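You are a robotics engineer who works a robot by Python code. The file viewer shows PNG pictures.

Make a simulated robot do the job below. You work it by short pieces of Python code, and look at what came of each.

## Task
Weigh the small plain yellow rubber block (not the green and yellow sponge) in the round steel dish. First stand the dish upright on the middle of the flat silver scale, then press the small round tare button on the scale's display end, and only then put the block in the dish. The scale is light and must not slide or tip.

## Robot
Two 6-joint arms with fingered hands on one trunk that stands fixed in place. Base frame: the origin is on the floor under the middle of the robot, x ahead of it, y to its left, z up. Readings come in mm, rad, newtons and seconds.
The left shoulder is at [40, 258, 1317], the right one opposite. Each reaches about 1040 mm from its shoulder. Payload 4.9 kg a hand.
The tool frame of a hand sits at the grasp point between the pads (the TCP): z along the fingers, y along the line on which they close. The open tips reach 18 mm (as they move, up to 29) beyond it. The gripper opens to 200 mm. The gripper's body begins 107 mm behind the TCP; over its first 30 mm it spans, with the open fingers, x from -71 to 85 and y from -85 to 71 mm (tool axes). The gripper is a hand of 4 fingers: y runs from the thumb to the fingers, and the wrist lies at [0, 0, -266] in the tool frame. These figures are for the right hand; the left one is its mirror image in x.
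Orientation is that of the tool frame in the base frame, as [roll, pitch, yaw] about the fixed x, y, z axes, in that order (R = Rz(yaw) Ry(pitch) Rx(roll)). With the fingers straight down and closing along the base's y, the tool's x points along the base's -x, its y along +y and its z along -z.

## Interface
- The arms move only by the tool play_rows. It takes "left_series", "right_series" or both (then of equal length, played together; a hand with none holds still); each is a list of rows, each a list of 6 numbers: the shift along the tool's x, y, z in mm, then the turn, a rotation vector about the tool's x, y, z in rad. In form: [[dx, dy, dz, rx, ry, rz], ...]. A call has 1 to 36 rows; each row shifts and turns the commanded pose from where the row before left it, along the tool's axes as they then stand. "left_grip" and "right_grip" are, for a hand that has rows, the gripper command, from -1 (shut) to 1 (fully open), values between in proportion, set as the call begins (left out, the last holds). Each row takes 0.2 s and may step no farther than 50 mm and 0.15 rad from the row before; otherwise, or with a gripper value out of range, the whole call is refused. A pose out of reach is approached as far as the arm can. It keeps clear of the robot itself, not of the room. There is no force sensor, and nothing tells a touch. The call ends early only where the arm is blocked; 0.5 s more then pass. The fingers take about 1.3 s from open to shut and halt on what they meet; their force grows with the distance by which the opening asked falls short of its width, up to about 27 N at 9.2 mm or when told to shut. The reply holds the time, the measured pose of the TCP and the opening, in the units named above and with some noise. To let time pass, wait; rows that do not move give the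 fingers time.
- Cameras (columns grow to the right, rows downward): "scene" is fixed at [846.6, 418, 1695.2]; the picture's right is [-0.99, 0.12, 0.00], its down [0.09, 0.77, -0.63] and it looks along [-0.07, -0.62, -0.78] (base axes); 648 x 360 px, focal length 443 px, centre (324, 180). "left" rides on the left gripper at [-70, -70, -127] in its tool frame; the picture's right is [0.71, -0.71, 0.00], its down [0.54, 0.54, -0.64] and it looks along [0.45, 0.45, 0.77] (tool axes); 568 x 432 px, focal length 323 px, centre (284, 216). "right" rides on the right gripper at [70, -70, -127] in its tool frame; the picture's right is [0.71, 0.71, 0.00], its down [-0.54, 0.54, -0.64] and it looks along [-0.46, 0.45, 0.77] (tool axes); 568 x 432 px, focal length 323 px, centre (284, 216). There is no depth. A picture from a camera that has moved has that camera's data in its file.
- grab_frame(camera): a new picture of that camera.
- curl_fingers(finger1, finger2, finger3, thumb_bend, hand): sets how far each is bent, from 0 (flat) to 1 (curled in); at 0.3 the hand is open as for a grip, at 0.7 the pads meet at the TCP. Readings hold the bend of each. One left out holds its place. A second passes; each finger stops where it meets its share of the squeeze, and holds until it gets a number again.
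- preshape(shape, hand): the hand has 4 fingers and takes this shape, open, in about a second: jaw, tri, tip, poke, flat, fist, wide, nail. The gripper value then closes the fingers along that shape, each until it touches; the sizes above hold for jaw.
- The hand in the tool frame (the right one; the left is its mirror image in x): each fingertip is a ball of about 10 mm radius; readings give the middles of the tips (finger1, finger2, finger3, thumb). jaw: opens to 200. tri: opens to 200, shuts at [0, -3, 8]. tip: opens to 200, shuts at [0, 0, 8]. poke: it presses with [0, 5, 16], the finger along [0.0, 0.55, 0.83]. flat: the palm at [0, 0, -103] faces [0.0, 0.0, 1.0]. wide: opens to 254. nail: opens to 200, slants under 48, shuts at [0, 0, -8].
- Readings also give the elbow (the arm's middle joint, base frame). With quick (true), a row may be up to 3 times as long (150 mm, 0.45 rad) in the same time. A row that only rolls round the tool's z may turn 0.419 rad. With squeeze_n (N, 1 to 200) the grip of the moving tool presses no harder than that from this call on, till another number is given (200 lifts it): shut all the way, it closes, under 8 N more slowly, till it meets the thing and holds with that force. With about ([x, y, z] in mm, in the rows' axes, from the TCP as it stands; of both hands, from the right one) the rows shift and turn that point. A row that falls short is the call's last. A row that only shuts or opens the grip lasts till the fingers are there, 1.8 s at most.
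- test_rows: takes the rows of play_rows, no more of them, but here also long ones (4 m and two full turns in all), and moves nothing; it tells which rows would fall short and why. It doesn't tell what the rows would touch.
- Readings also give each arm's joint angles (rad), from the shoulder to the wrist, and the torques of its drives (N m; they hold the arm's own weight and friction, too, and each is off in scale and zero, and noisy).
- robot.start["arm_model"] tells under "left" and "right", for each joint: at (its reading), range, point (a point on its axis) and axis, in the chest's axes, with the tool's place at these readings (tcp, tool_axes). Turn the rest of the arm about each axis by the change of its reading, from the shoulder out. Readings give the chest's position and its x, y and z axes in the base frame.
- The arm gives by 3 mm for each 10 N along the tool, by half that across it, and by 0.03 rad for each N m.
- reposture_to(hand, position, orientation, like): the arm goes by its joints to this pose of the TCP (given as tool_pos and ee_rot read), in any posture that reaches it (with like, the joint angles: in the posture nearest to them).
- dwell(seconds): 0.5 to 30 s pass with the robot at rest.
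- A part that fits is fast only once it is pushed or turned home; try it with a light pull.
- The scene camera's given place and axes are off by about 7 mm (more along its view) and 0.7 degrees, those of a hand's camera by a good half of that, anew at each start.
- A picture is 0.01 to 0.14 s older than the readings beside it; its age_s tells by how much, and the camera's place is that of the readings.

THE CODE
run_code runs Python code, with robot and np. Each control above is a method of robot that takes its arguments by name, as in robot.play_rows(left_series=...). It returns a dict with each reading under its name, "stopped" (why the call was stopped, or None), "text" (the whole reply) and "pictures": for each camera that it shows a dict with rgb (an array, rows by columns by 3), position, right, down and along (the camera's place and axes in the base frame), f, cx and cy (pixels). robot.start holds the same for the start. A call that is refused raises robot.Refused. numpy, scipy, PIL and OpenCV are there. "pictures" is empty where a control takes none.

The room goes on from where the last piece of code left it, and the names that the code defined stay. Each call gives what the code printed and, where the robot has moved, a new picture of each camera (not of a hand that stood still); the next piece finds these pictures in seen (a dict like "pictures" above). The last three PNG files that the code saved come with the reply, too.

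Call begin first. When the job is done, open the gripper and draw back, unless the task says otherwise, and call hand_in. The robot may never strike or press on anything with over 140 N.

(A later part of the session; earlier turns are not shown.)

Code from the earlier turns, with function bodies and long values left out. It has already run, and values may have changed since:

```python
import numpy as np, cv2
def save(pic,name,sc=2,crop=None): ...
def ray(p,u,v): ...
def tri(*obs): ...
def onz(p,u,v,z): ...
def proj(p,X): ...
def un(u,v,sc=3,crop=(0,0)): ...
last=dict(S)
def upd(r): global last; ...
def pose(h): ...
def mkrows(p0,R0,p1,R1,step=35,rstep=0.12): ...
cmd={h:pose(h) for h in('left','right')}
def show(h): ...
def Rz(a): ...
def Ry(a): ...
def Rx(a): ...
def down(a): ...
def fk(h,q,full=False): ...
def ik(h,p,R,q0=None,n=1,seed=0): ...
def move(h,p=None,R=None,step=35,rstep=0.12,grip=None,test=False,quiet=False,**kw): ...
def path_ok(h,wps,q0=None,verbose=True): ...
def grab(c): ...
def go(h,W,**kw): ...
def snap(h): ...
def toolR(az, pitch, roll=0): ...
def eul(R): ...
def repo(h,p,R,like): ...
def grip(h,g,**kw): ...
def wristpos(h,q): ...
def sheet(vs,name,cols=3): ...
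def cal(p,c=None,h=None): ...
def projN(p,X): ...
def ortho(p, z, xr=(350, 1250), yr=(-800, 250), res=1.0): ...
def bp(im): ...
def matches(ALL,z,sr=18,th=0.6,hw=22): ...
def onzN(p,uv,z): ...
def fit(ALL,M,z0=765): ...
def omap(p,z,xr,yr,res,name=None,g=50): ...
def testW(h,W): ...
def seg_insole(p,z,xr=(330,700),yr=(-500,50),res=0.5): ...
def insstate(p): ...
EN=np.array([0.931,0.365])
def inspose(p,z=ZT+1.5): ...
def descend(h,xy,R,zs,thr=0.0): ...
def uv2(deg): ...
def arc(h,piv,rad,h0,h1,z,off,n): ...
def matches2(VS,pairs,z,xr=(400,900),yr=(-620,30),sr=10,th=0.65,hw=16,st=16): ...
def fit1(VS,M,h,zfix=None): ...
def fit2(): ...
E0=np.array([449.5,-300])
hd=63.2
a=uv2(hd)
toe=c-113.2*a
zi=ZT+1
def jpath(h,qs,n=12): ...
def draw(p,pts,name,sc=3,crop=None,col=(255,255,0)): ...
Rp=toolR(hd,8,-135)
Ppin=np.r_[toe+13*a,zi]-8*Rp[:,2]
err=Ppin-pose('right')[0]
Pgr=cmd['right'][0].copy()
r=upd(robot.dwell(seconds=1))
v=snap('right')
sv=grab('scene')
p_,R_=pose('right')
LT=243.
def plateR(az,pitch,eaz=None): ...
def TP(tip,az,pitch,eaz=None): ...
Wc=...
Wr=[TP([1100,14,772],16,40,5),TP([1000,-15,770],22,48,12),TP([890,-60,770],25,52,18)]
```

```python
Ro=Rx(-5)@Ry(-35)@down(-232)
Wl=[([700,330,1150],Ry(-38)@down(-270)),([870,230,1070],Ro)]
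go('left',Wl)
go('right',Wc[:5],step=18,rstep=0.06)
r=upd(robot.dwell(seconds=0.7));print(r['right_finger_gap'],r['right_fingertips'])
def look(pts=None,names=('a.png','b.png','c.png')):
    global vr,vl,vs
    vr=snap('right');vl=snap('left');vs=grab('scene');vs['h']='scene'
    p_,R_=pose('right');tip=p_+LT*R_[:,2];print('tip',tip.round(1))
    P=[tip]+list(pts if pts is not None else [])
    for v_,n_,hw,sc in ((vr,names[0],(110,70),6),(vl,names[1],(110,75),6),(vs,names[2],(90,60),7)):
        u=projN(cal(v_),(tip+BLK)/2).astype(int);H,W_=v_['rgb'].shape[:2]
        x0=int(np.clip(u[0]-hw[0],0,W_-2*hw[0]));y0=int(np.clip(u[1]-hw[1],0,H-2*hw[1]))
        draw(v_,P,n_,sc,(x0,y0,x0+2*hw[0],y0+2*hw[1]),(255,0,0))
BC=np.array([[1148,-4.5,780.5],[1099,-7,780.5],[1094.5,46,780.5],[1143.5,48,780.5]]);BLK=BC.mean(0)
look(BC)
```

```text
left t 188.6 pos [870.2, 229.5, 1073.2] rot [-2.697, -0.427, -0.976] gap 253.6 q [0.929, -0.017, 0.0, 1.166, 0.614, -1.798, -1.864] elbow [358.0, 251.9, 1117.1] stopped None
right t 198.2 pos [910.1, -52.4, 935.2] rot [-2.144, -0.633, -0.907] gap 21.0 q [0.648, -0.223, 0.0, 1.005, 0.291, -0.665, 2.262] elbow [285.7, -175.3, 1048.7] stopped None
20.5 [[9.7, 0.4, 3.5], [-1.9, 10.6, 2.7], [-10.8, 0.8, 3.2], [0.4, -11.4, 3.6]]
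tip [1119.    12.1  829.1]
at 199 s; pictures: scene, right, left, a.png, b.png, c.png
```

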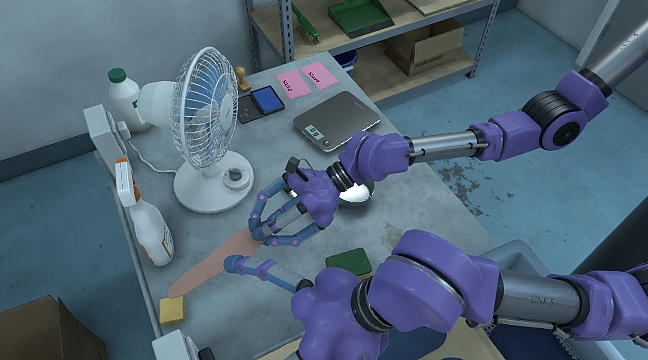

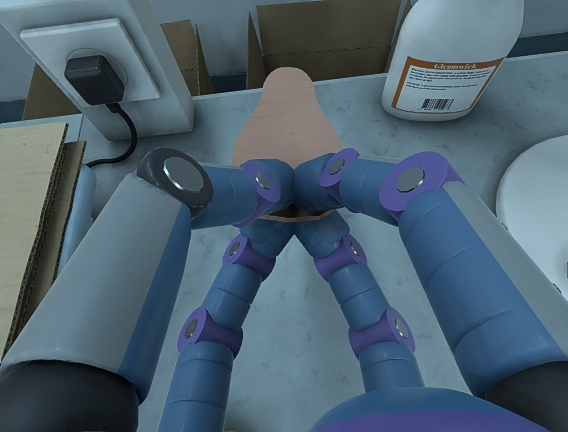

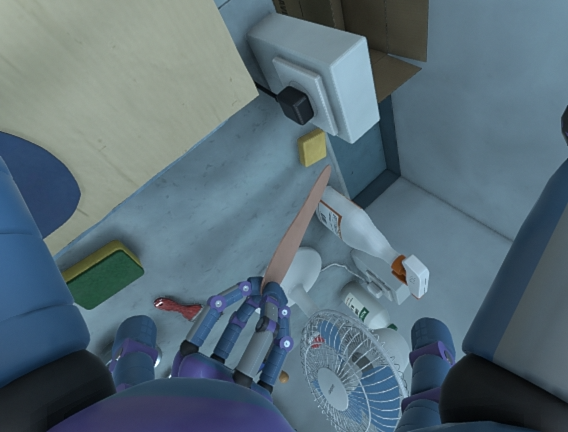

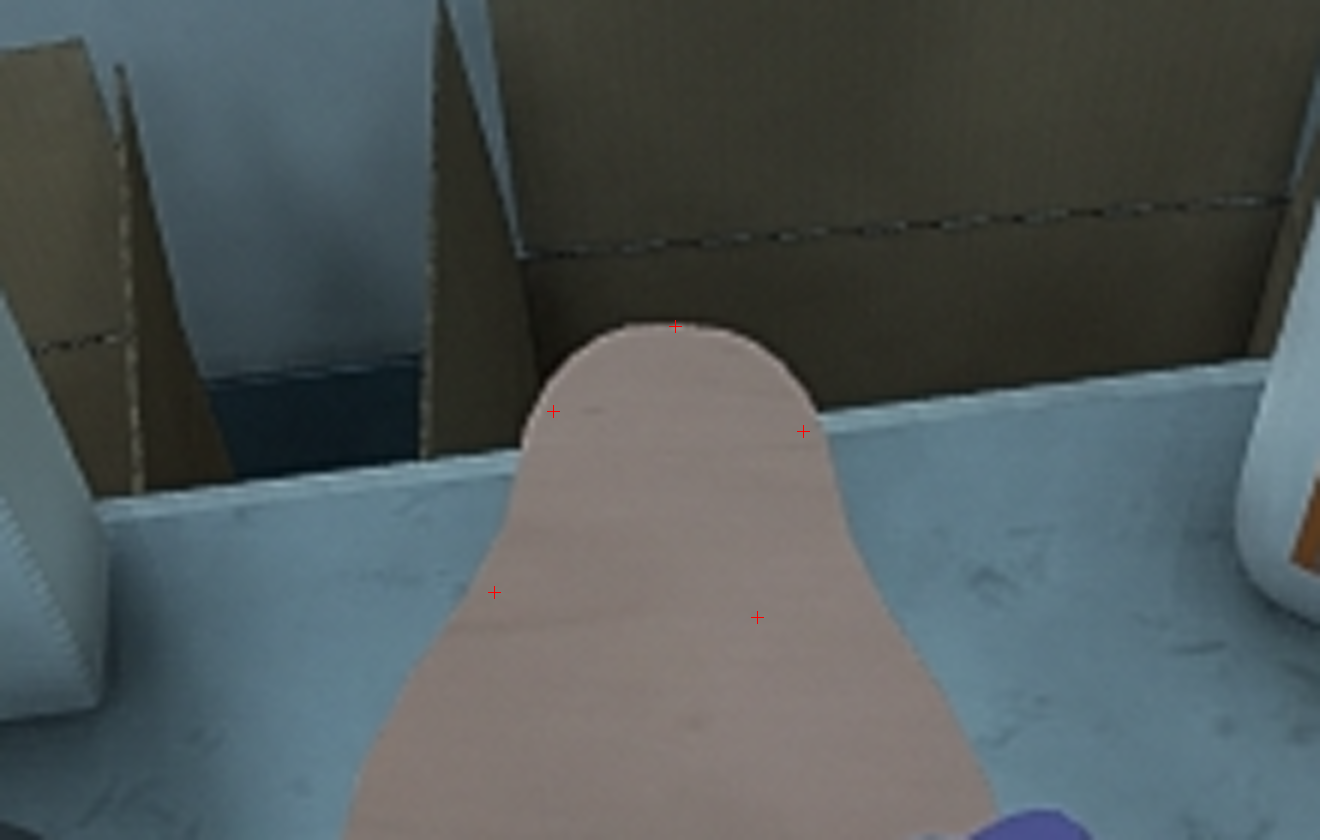

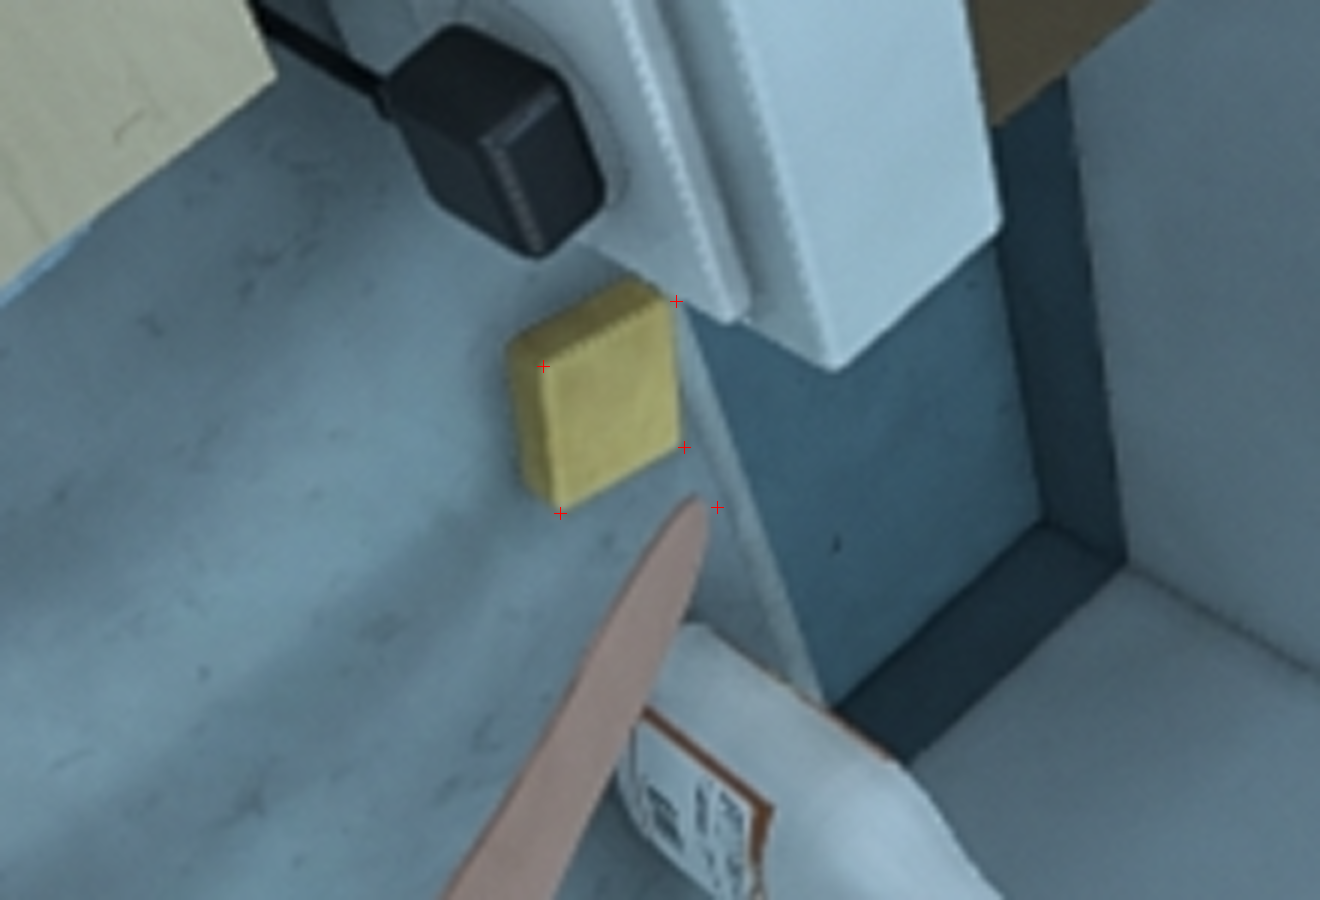

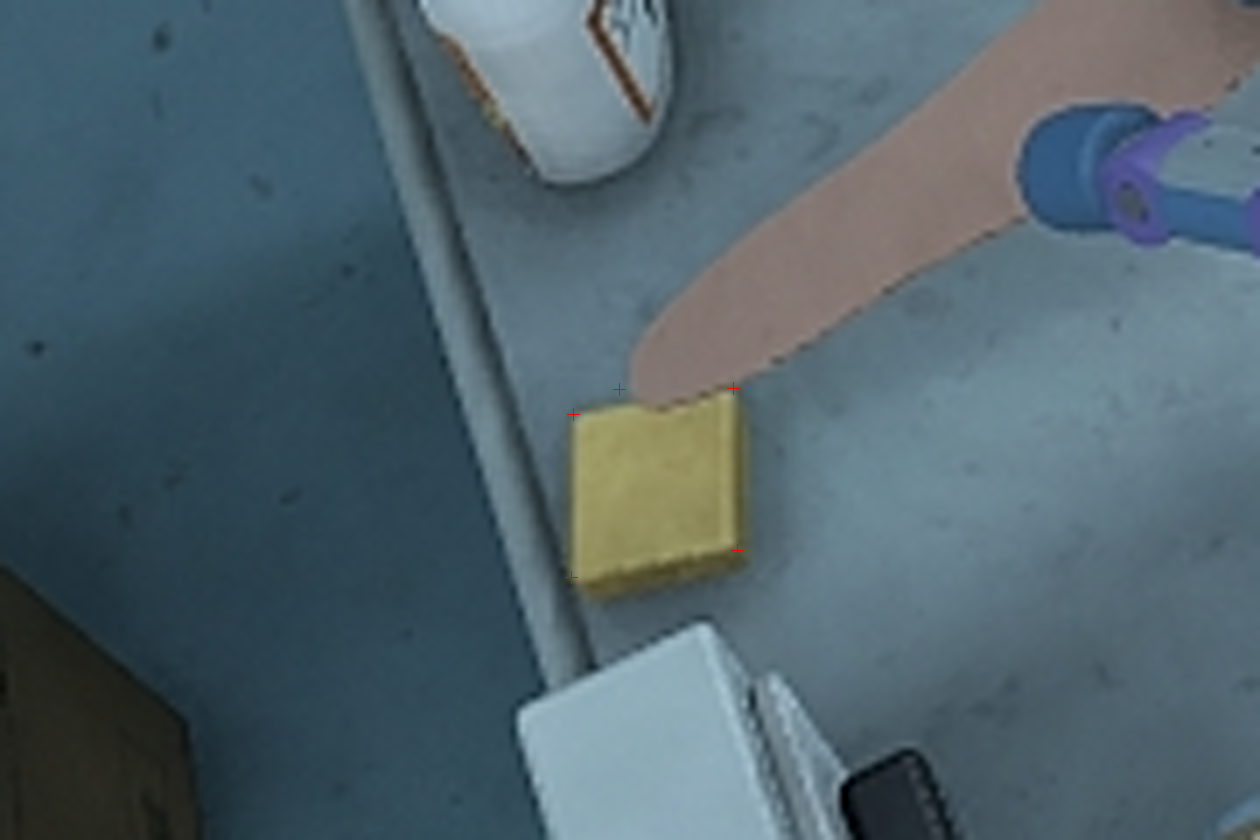

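```python
def crops(v_,hw,tip):
    u=projN(cal(v_),(tip+BLK)/2).astype(int);H,W_=v_['rgb'].shape[:2]
    return (int(np.clip(u[0]-hw[0],0,W_-2*hw[0])),int(np.clip(u[1]-hw[1],0,H-2*hw[1])))
p_,R_=pose('right');tip=p_+LT*R_[:,2]
cr,cl,cs_=crops(vr,(110,70),tip),crops(vl,(110,75),tip),crops(vs,(90,60),tip)
T,res=tri((cal(vr),*un(675,323,6,cr)),(cal(vl),*un(696,496,6,cl)),(cal(vs),*un(632,385,7,cs_)));print('tip',T,res,R_.T@(T-p_))
def line2(v_,u):
    o,d=ray(cal(v_),*u);return np.array([(o[:2]-E0)@EN,o[2]]),np.array([d[:2]@EN,d[2]])
def dz(v_,u,zs=(760,770,780,790,800)):
    o,d=line2(v_,u);return [round(float(o[0]+d[0]*(z-o[1])/d[1]),1) for z in zs]
print('z 760 770 780 790 800')
print('right outer',dz(vr,un(480,454,6,cr)),dz(vr,un(860,409,6,cr)));print('right inner',dz(vr,un(480,472,6,cr)),dz(vr,un(860,426,6,cr)))
print('left outer',dz(vl,un(757,500,6,cl)),dz(vl,un(712,380,6,cl)));print('left inner',dz(vl,un(735,500,6,cl)))
print('scene outer',dz(vs,un(465,430,7,cs_)),dz(vs,un(407,230,7,cs_)));print('scene mid',dz(vs,un(497,420,7,cs_)));print('scene inner',dz(vs,un(522,415,7,cs_)))
print('block',[round(float((b[:2]-E0)@EN),1) for b in BC])
```

```text
tip [1117.    12.5  826.9] [3.6, 4.2, 2.4] [ -2.586   1.471 242.362]
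z 760 770 780 790 800
right outer [785.3, 774.9, 764.5, 754.1, 743.7] [783.5, 773.2, 762.8, 752.4, 742.1]
right inner [780.1, 769.8, 759.6, 749.3, 739.1] [778.6, 768.4, 758.2, 748.0, 737.7]
left outer [786.3, 781.0, 775.7, 770.5, 765.2] [786.0, 780.8, 775.5, 770.2, 765.0]
left inner [778.4, 773.3, 768.2, 763.1, 758.1]
scene outer [792.8, 791.0, 789.3, 787.6, 785.8] [791.5, 789.8, 788.1, 786.3, 784.6]
scene mid [782.9, 781.3, 779.7, 778.1, 776.4]
scene inner [775.5, 774.0, 772.4, 770.9, 769.3]
block [758.2, 711.6, 726.8, 773.1]
at 199 s; pictures: none, as the robot has not moved
```

```python
LT=242.4
def TPd(tip,az,pp,hp,eaz=None):
    # tip place, plate pitch pp, hand pitch hp
    return (np.array(tip,float)-LT*plateR(az,pp,eaz)[:,2],plateR(az,hp,eaz))
go('right',[TPd([1157,24,810],14,27,26.3,6),TPd([1157,24,790],14,27,26.3,6)],step=8,rstep=0.04)
upd(robot.dwell(seconds=0.5))
look(BC)
```

```text
right t 201.8 pos [946.0, -27.5, 899.2] rot [-2.149, -0.639, -0.948] gap 21.2 q [0.853, -0.239, 0.0, 0.564, 0.075, -0.368, 2.356] elbow [335.5, -168.3, 1101.3] stopped None
tip [1156.8   26.8  792.5]
at 202 s; pictures: scene, right, a.png, b.png, c.png
```

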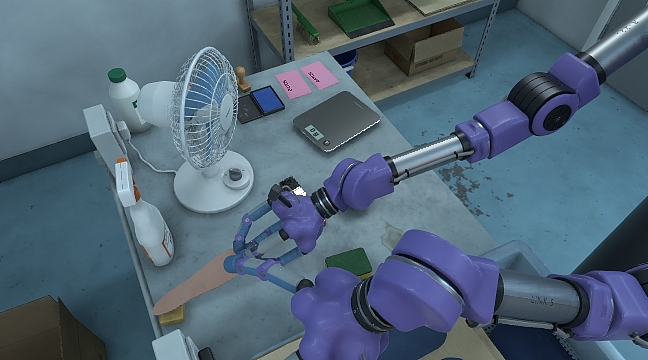

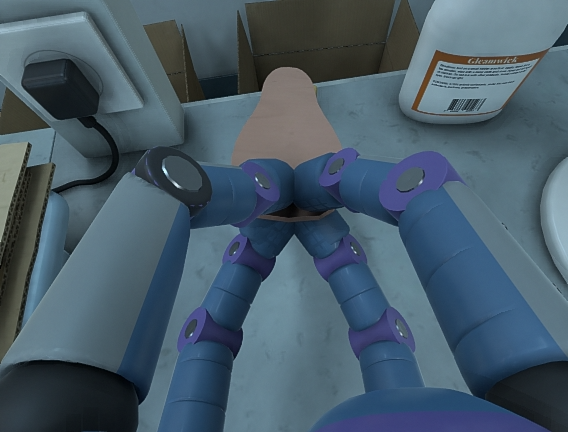

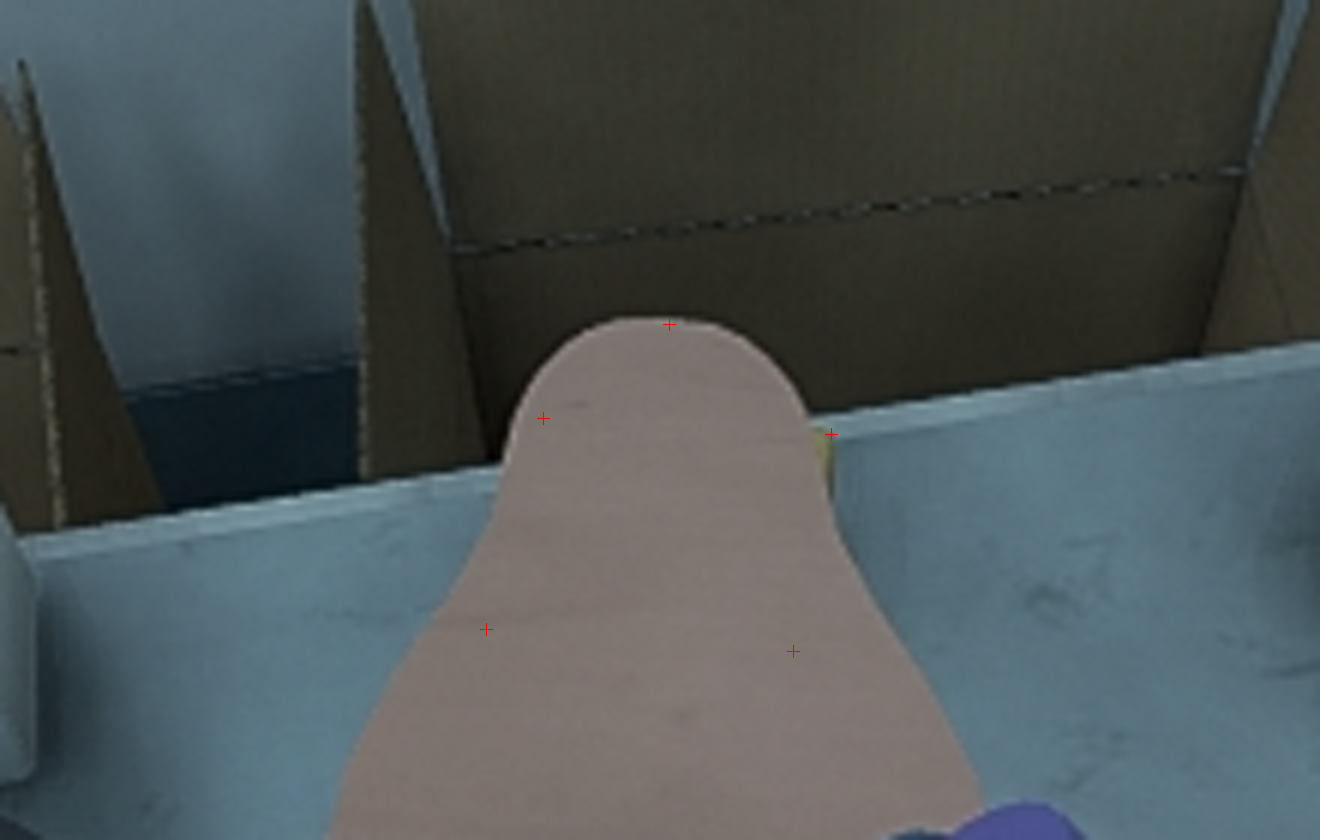

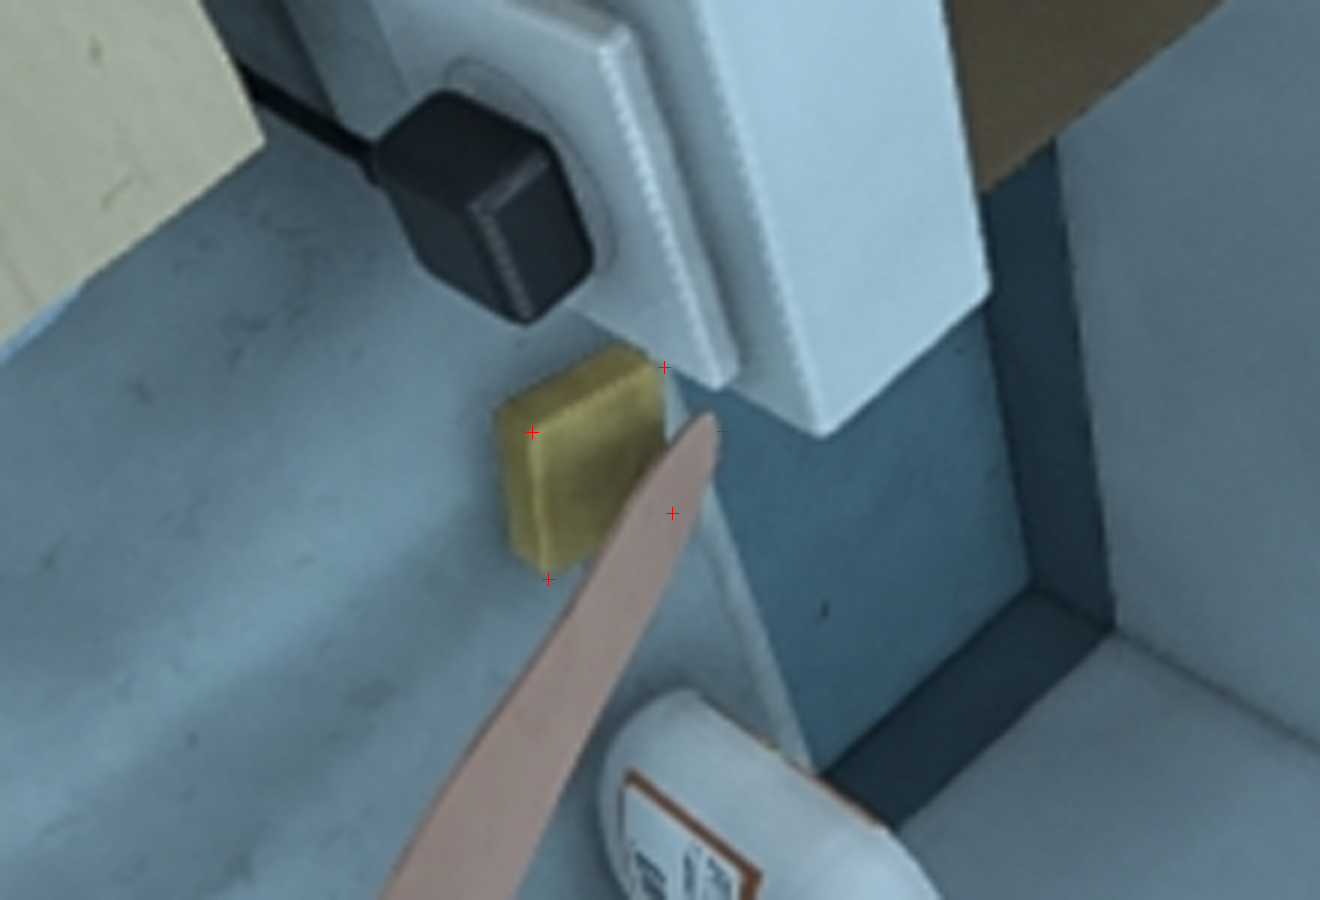

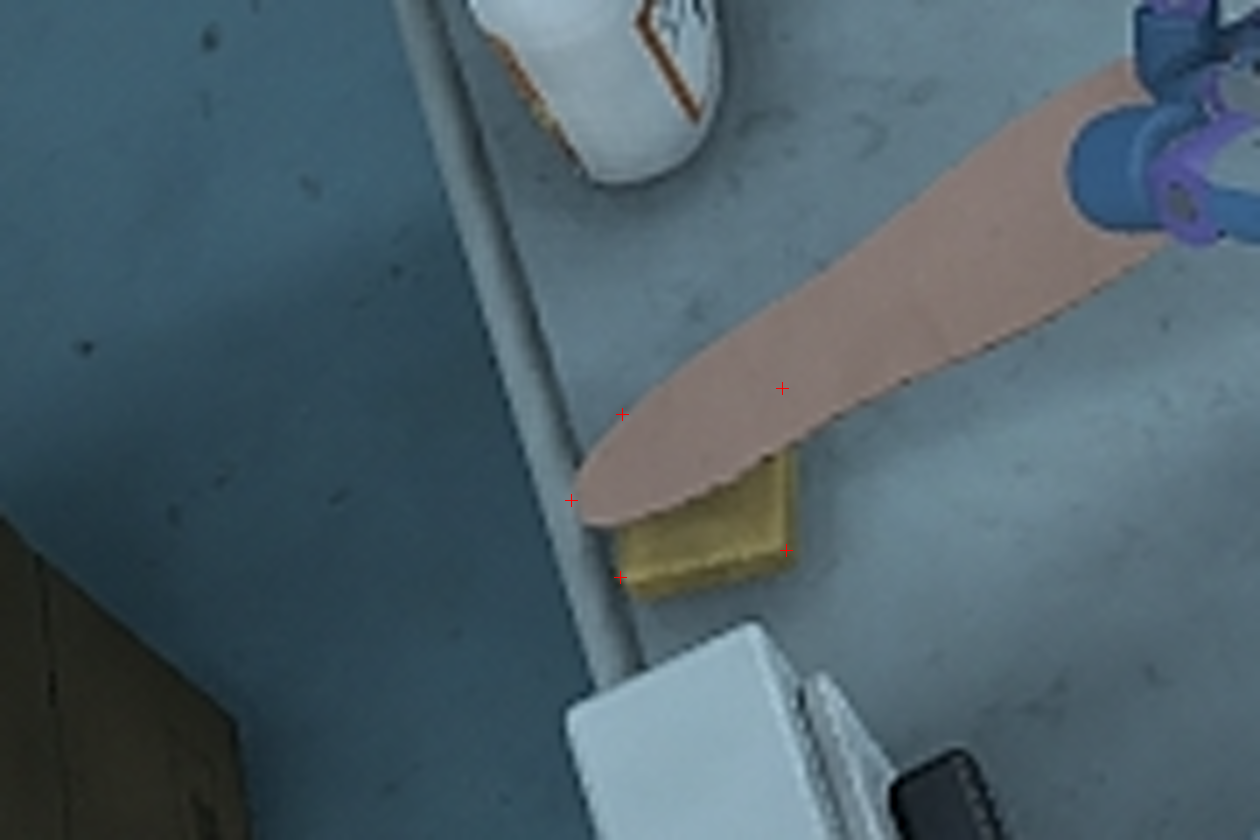

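```python
go('right',[TPd([1159,22,775],14,26.5,25.8,6)],step=4,rstep=0.03)
go('right',[TPd([1159,22,774],14,26.5,33,6)],step=4,rstep=0.025)
upd(robot.dwell(seconds=0.5));print(last['right_fingertips'])
look(BC)
```

```text
right t 203.8 pos [948.0, -29.2, 882.1] rot [-2.145, -0.639, -0.949] gap 20.9 q [0.904, -0.229, 0.0, 0.429, 0.073, -0.269, 2.321] elbow [344.9, -170.7, 1117.1] stopped None
right t 205.5 pos [948.4, -29.8, 881.4] rot [-2.273, -0.581, -0.89] gap 20.8 q [1.0, -0.232, 0.0, 0.325, 0.023, -0.393, 2.471] elbow [360.8, -172.9, 1150.4] stopped None
[[10.8, 0.4, 2.2], [-1.8, 11.8, 3.3], [-10.8, 0.8, 3.2], [0.5, -12.3, 2.7]]
tip [1146.4   19.8  750.6]
at 206 s; pictures: scene, right, a.png, b.png, c.png
```

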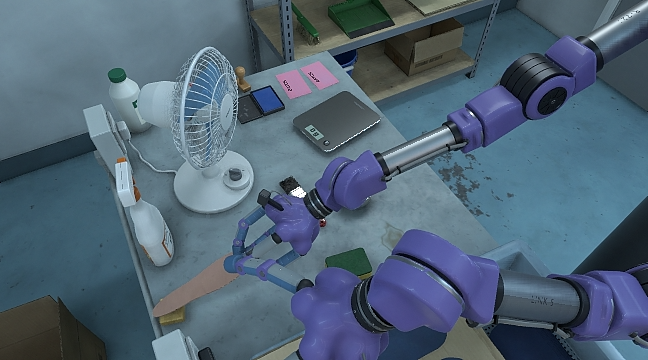

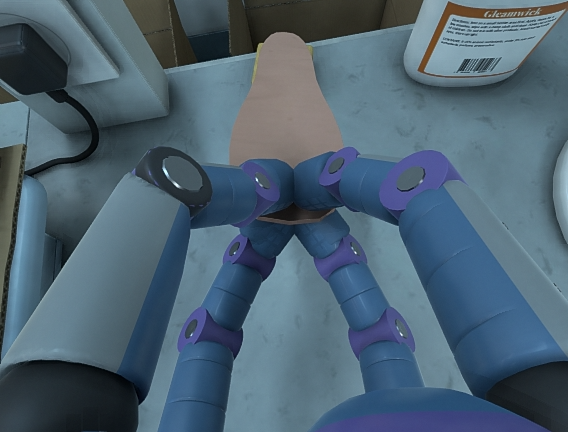

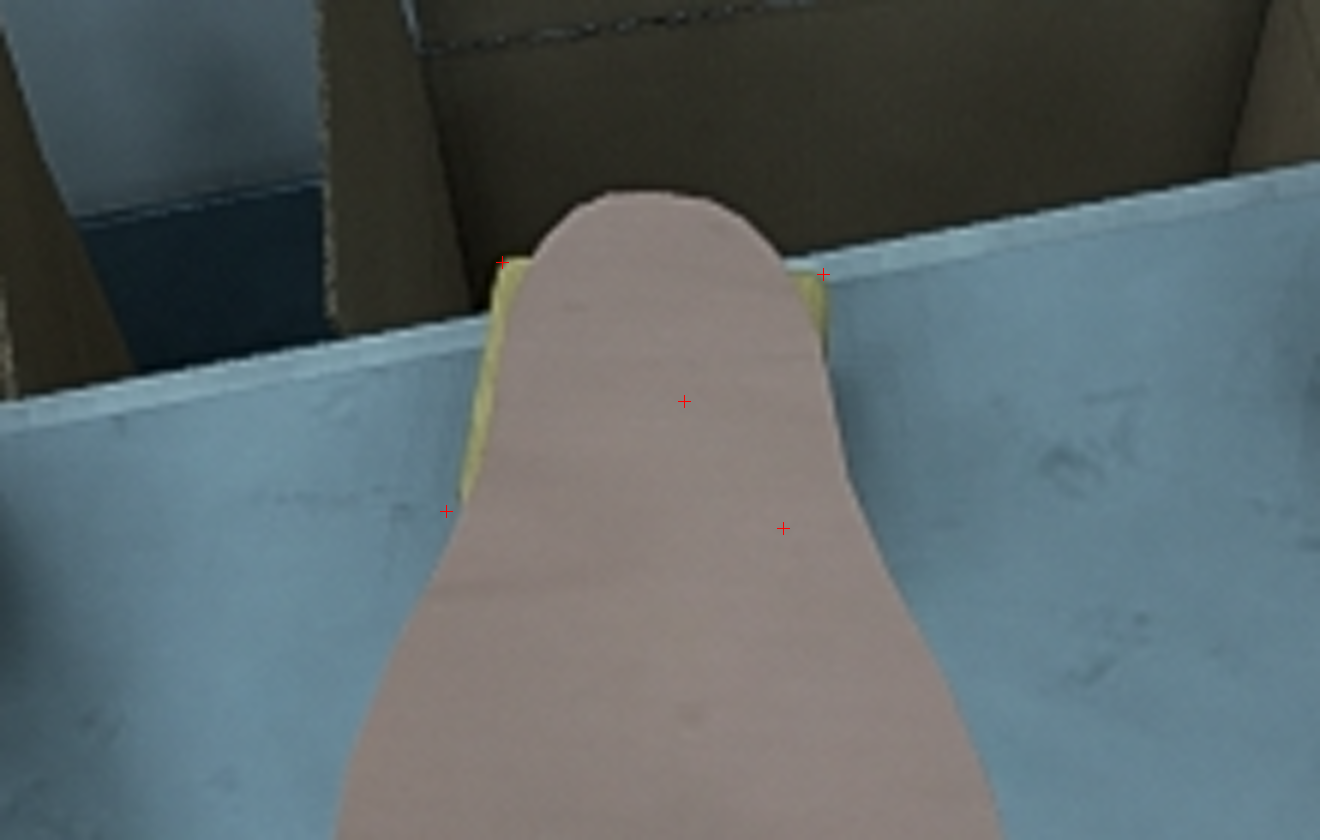

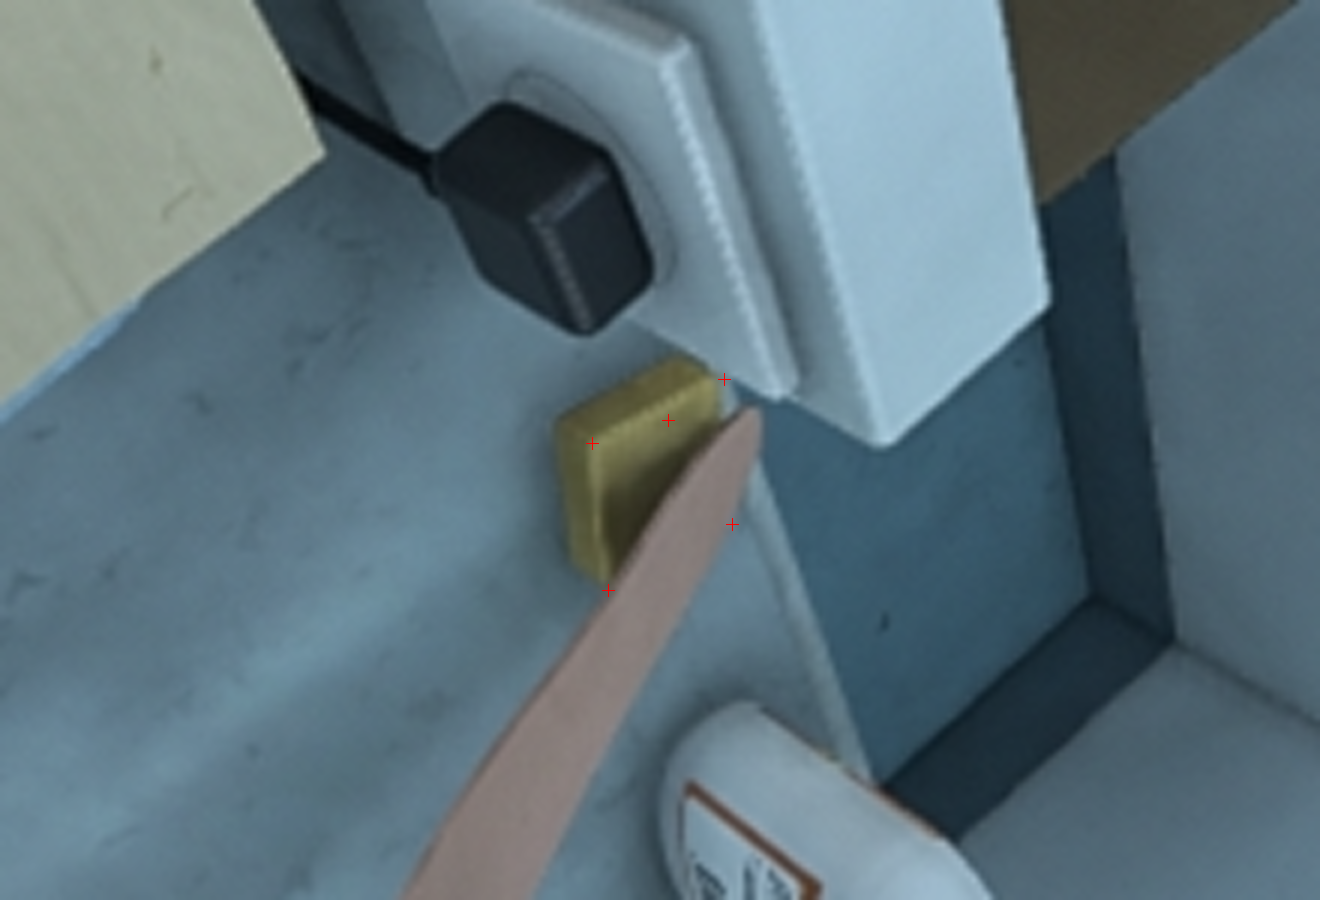

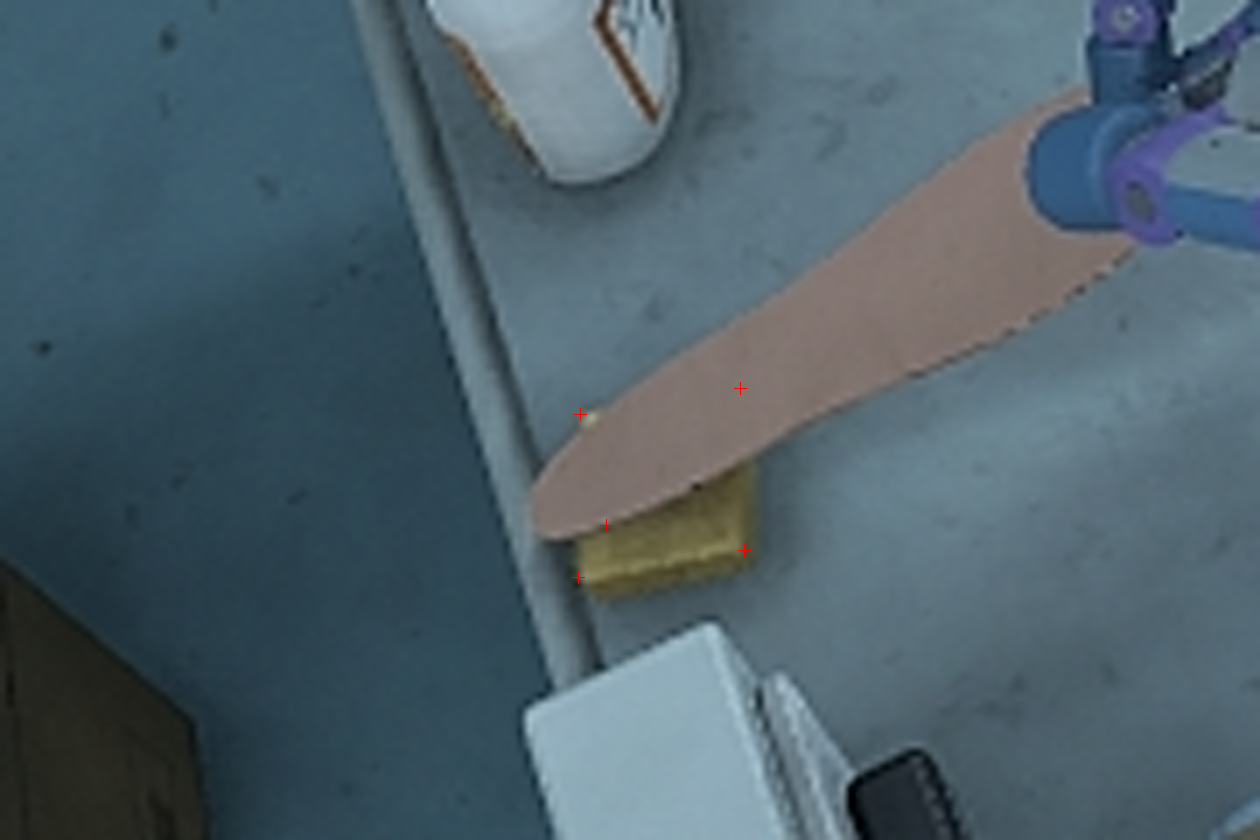

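```python
go('right',[TPd([1147,20,774],14,26.5,33.5,6)],step=2.5,rstep=0.025)
upd(robot.dwell(seconds=0.5));print(last['right_fingertips'])
look(BC)
```

```text
right t 207.5 pos [936.4, -30.1, 881.3] rot [-2.287, -0.58, -0.884] gap 20.3 q [0.878, -0.241, 0.0, 0.545, 0.051, -0.522, 2.475] elbow [339.5, -172.9, 1113.3] stopped None
[[10.8, 0.4, 2.2], [-0.8, 12.2, 4.1], [-10.8, 0.8, 3.2], [-0.9, -12.0, 4.1]]
tip [1133.3   18.5  748.6]
at 208 s; pictures: scene, right, a.png, b.png, c.png
```

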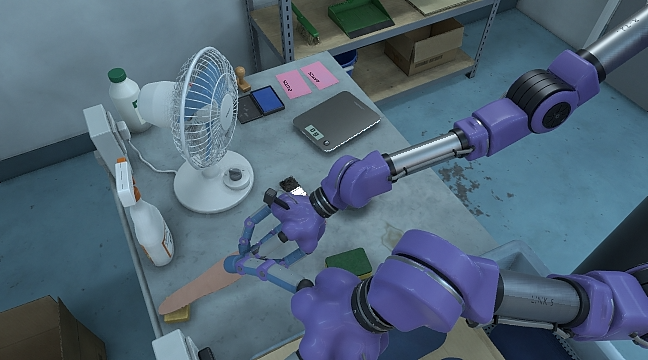

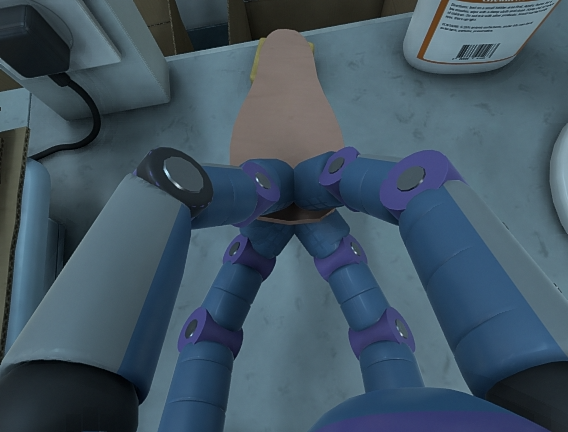

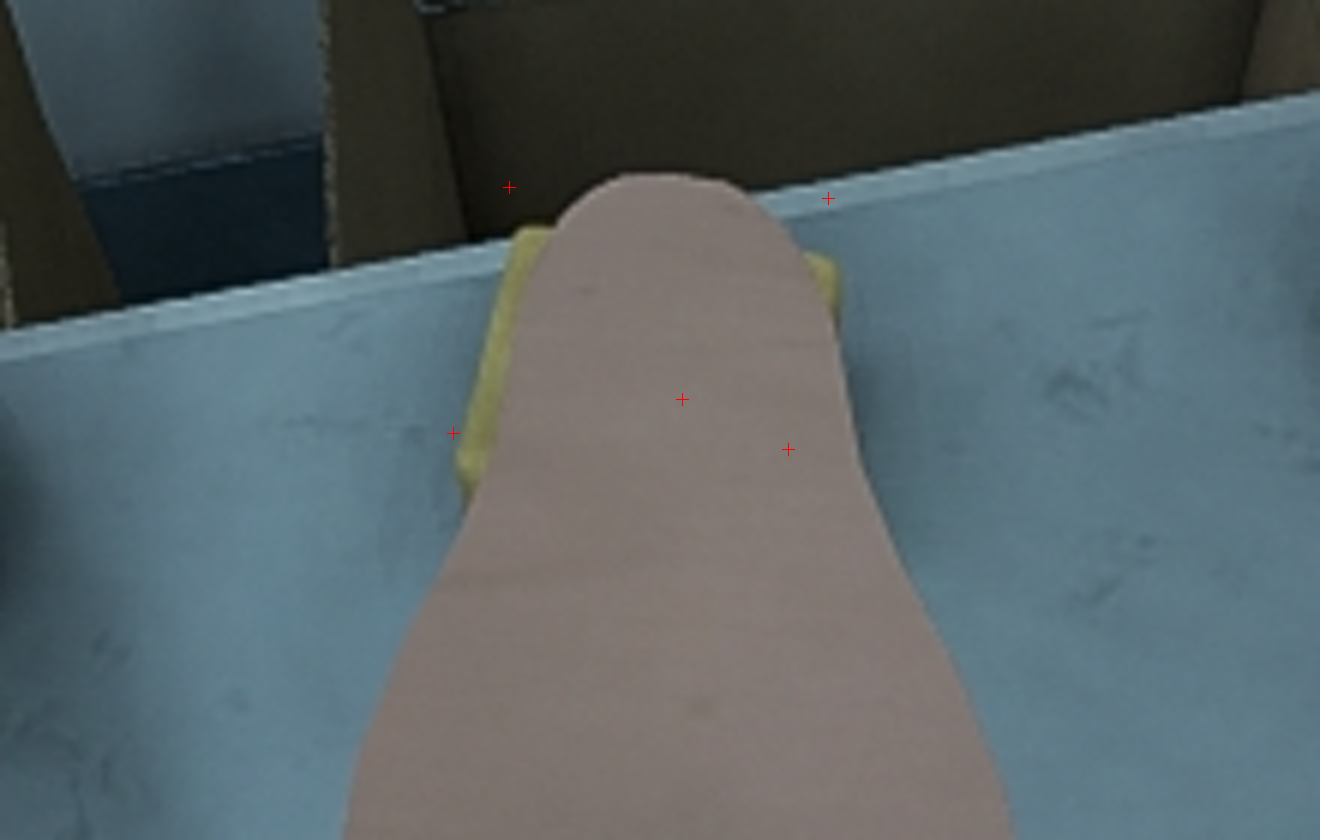

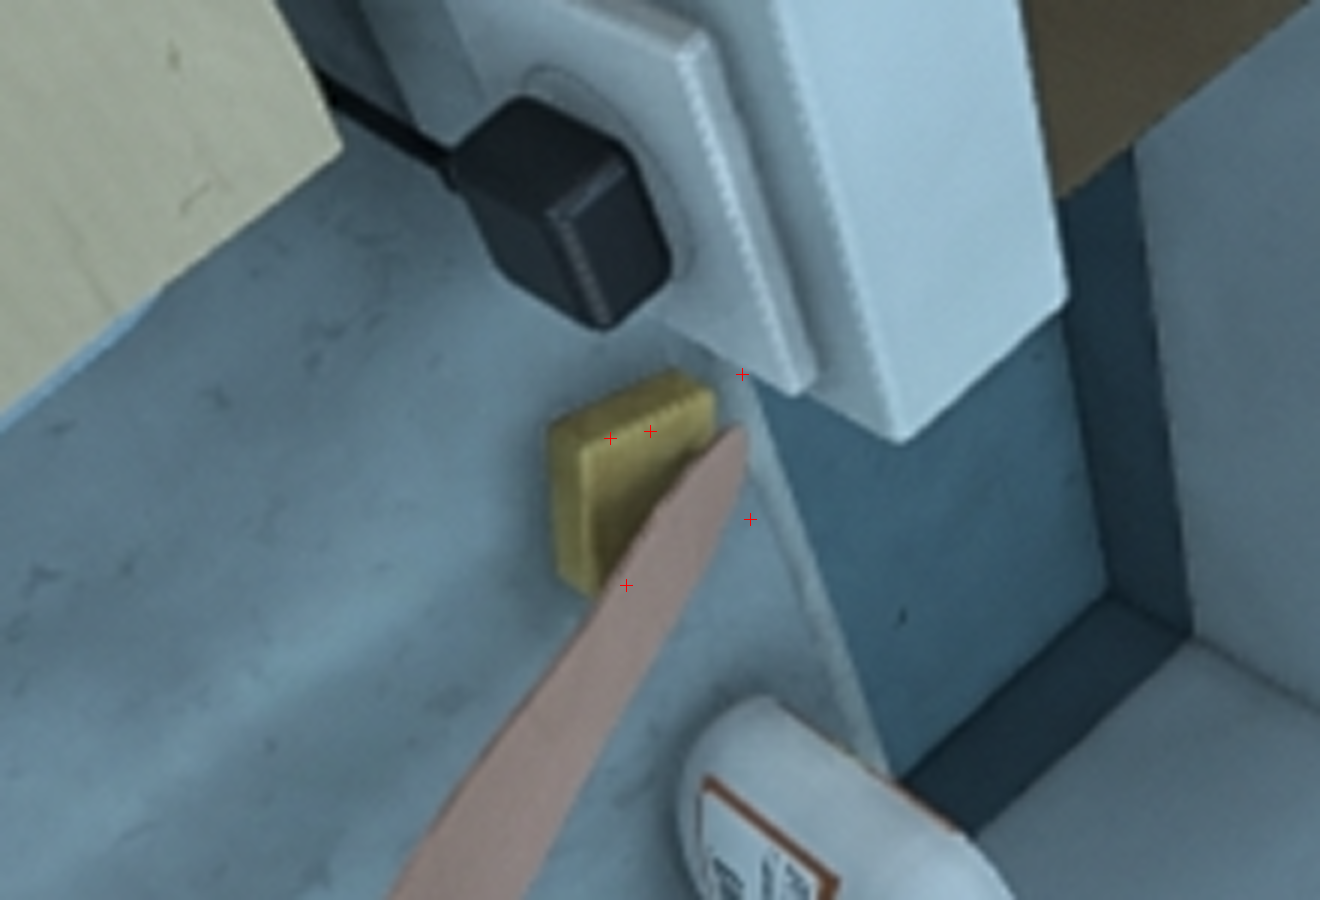

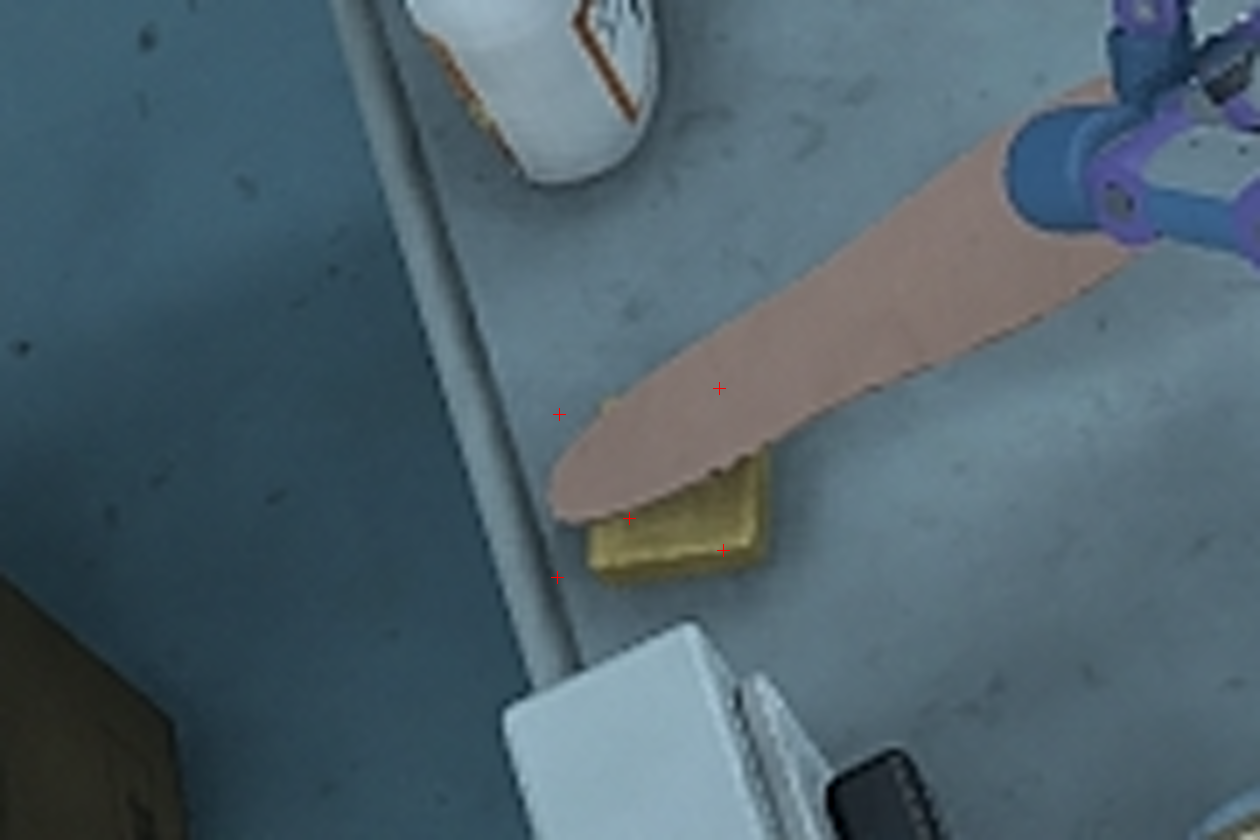

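```python
go('right',[TPd([1100,14,772],15,34,40,9)],step=4,rstep=0.02)
upd(robot.dwell(seconds=0.5));print(last['right_fingertips'])
BLK=np.array([1070,12,780.])
look([])
```

```text
right t 210.7 pos [907.0, -35.7, 905.3] rot [-2.411, -0.533, -0.791] gap 20.0 q [0.784, -0.257, 0.0, 0.834, 0.155, -0.89, 2.519] elbow [316.1, -164.2, 1084.0] stopped None
[[10.8, 0.4, 2.2], [-0.8, 12.2, 4.1], [-10.8, 0.8, 3.2], [-0.9, -12.0, 4.1]]
tip [1086.5   12.8  749.8]
at 211 s; pictures: scene, right, a.png, b.png, c.png
```

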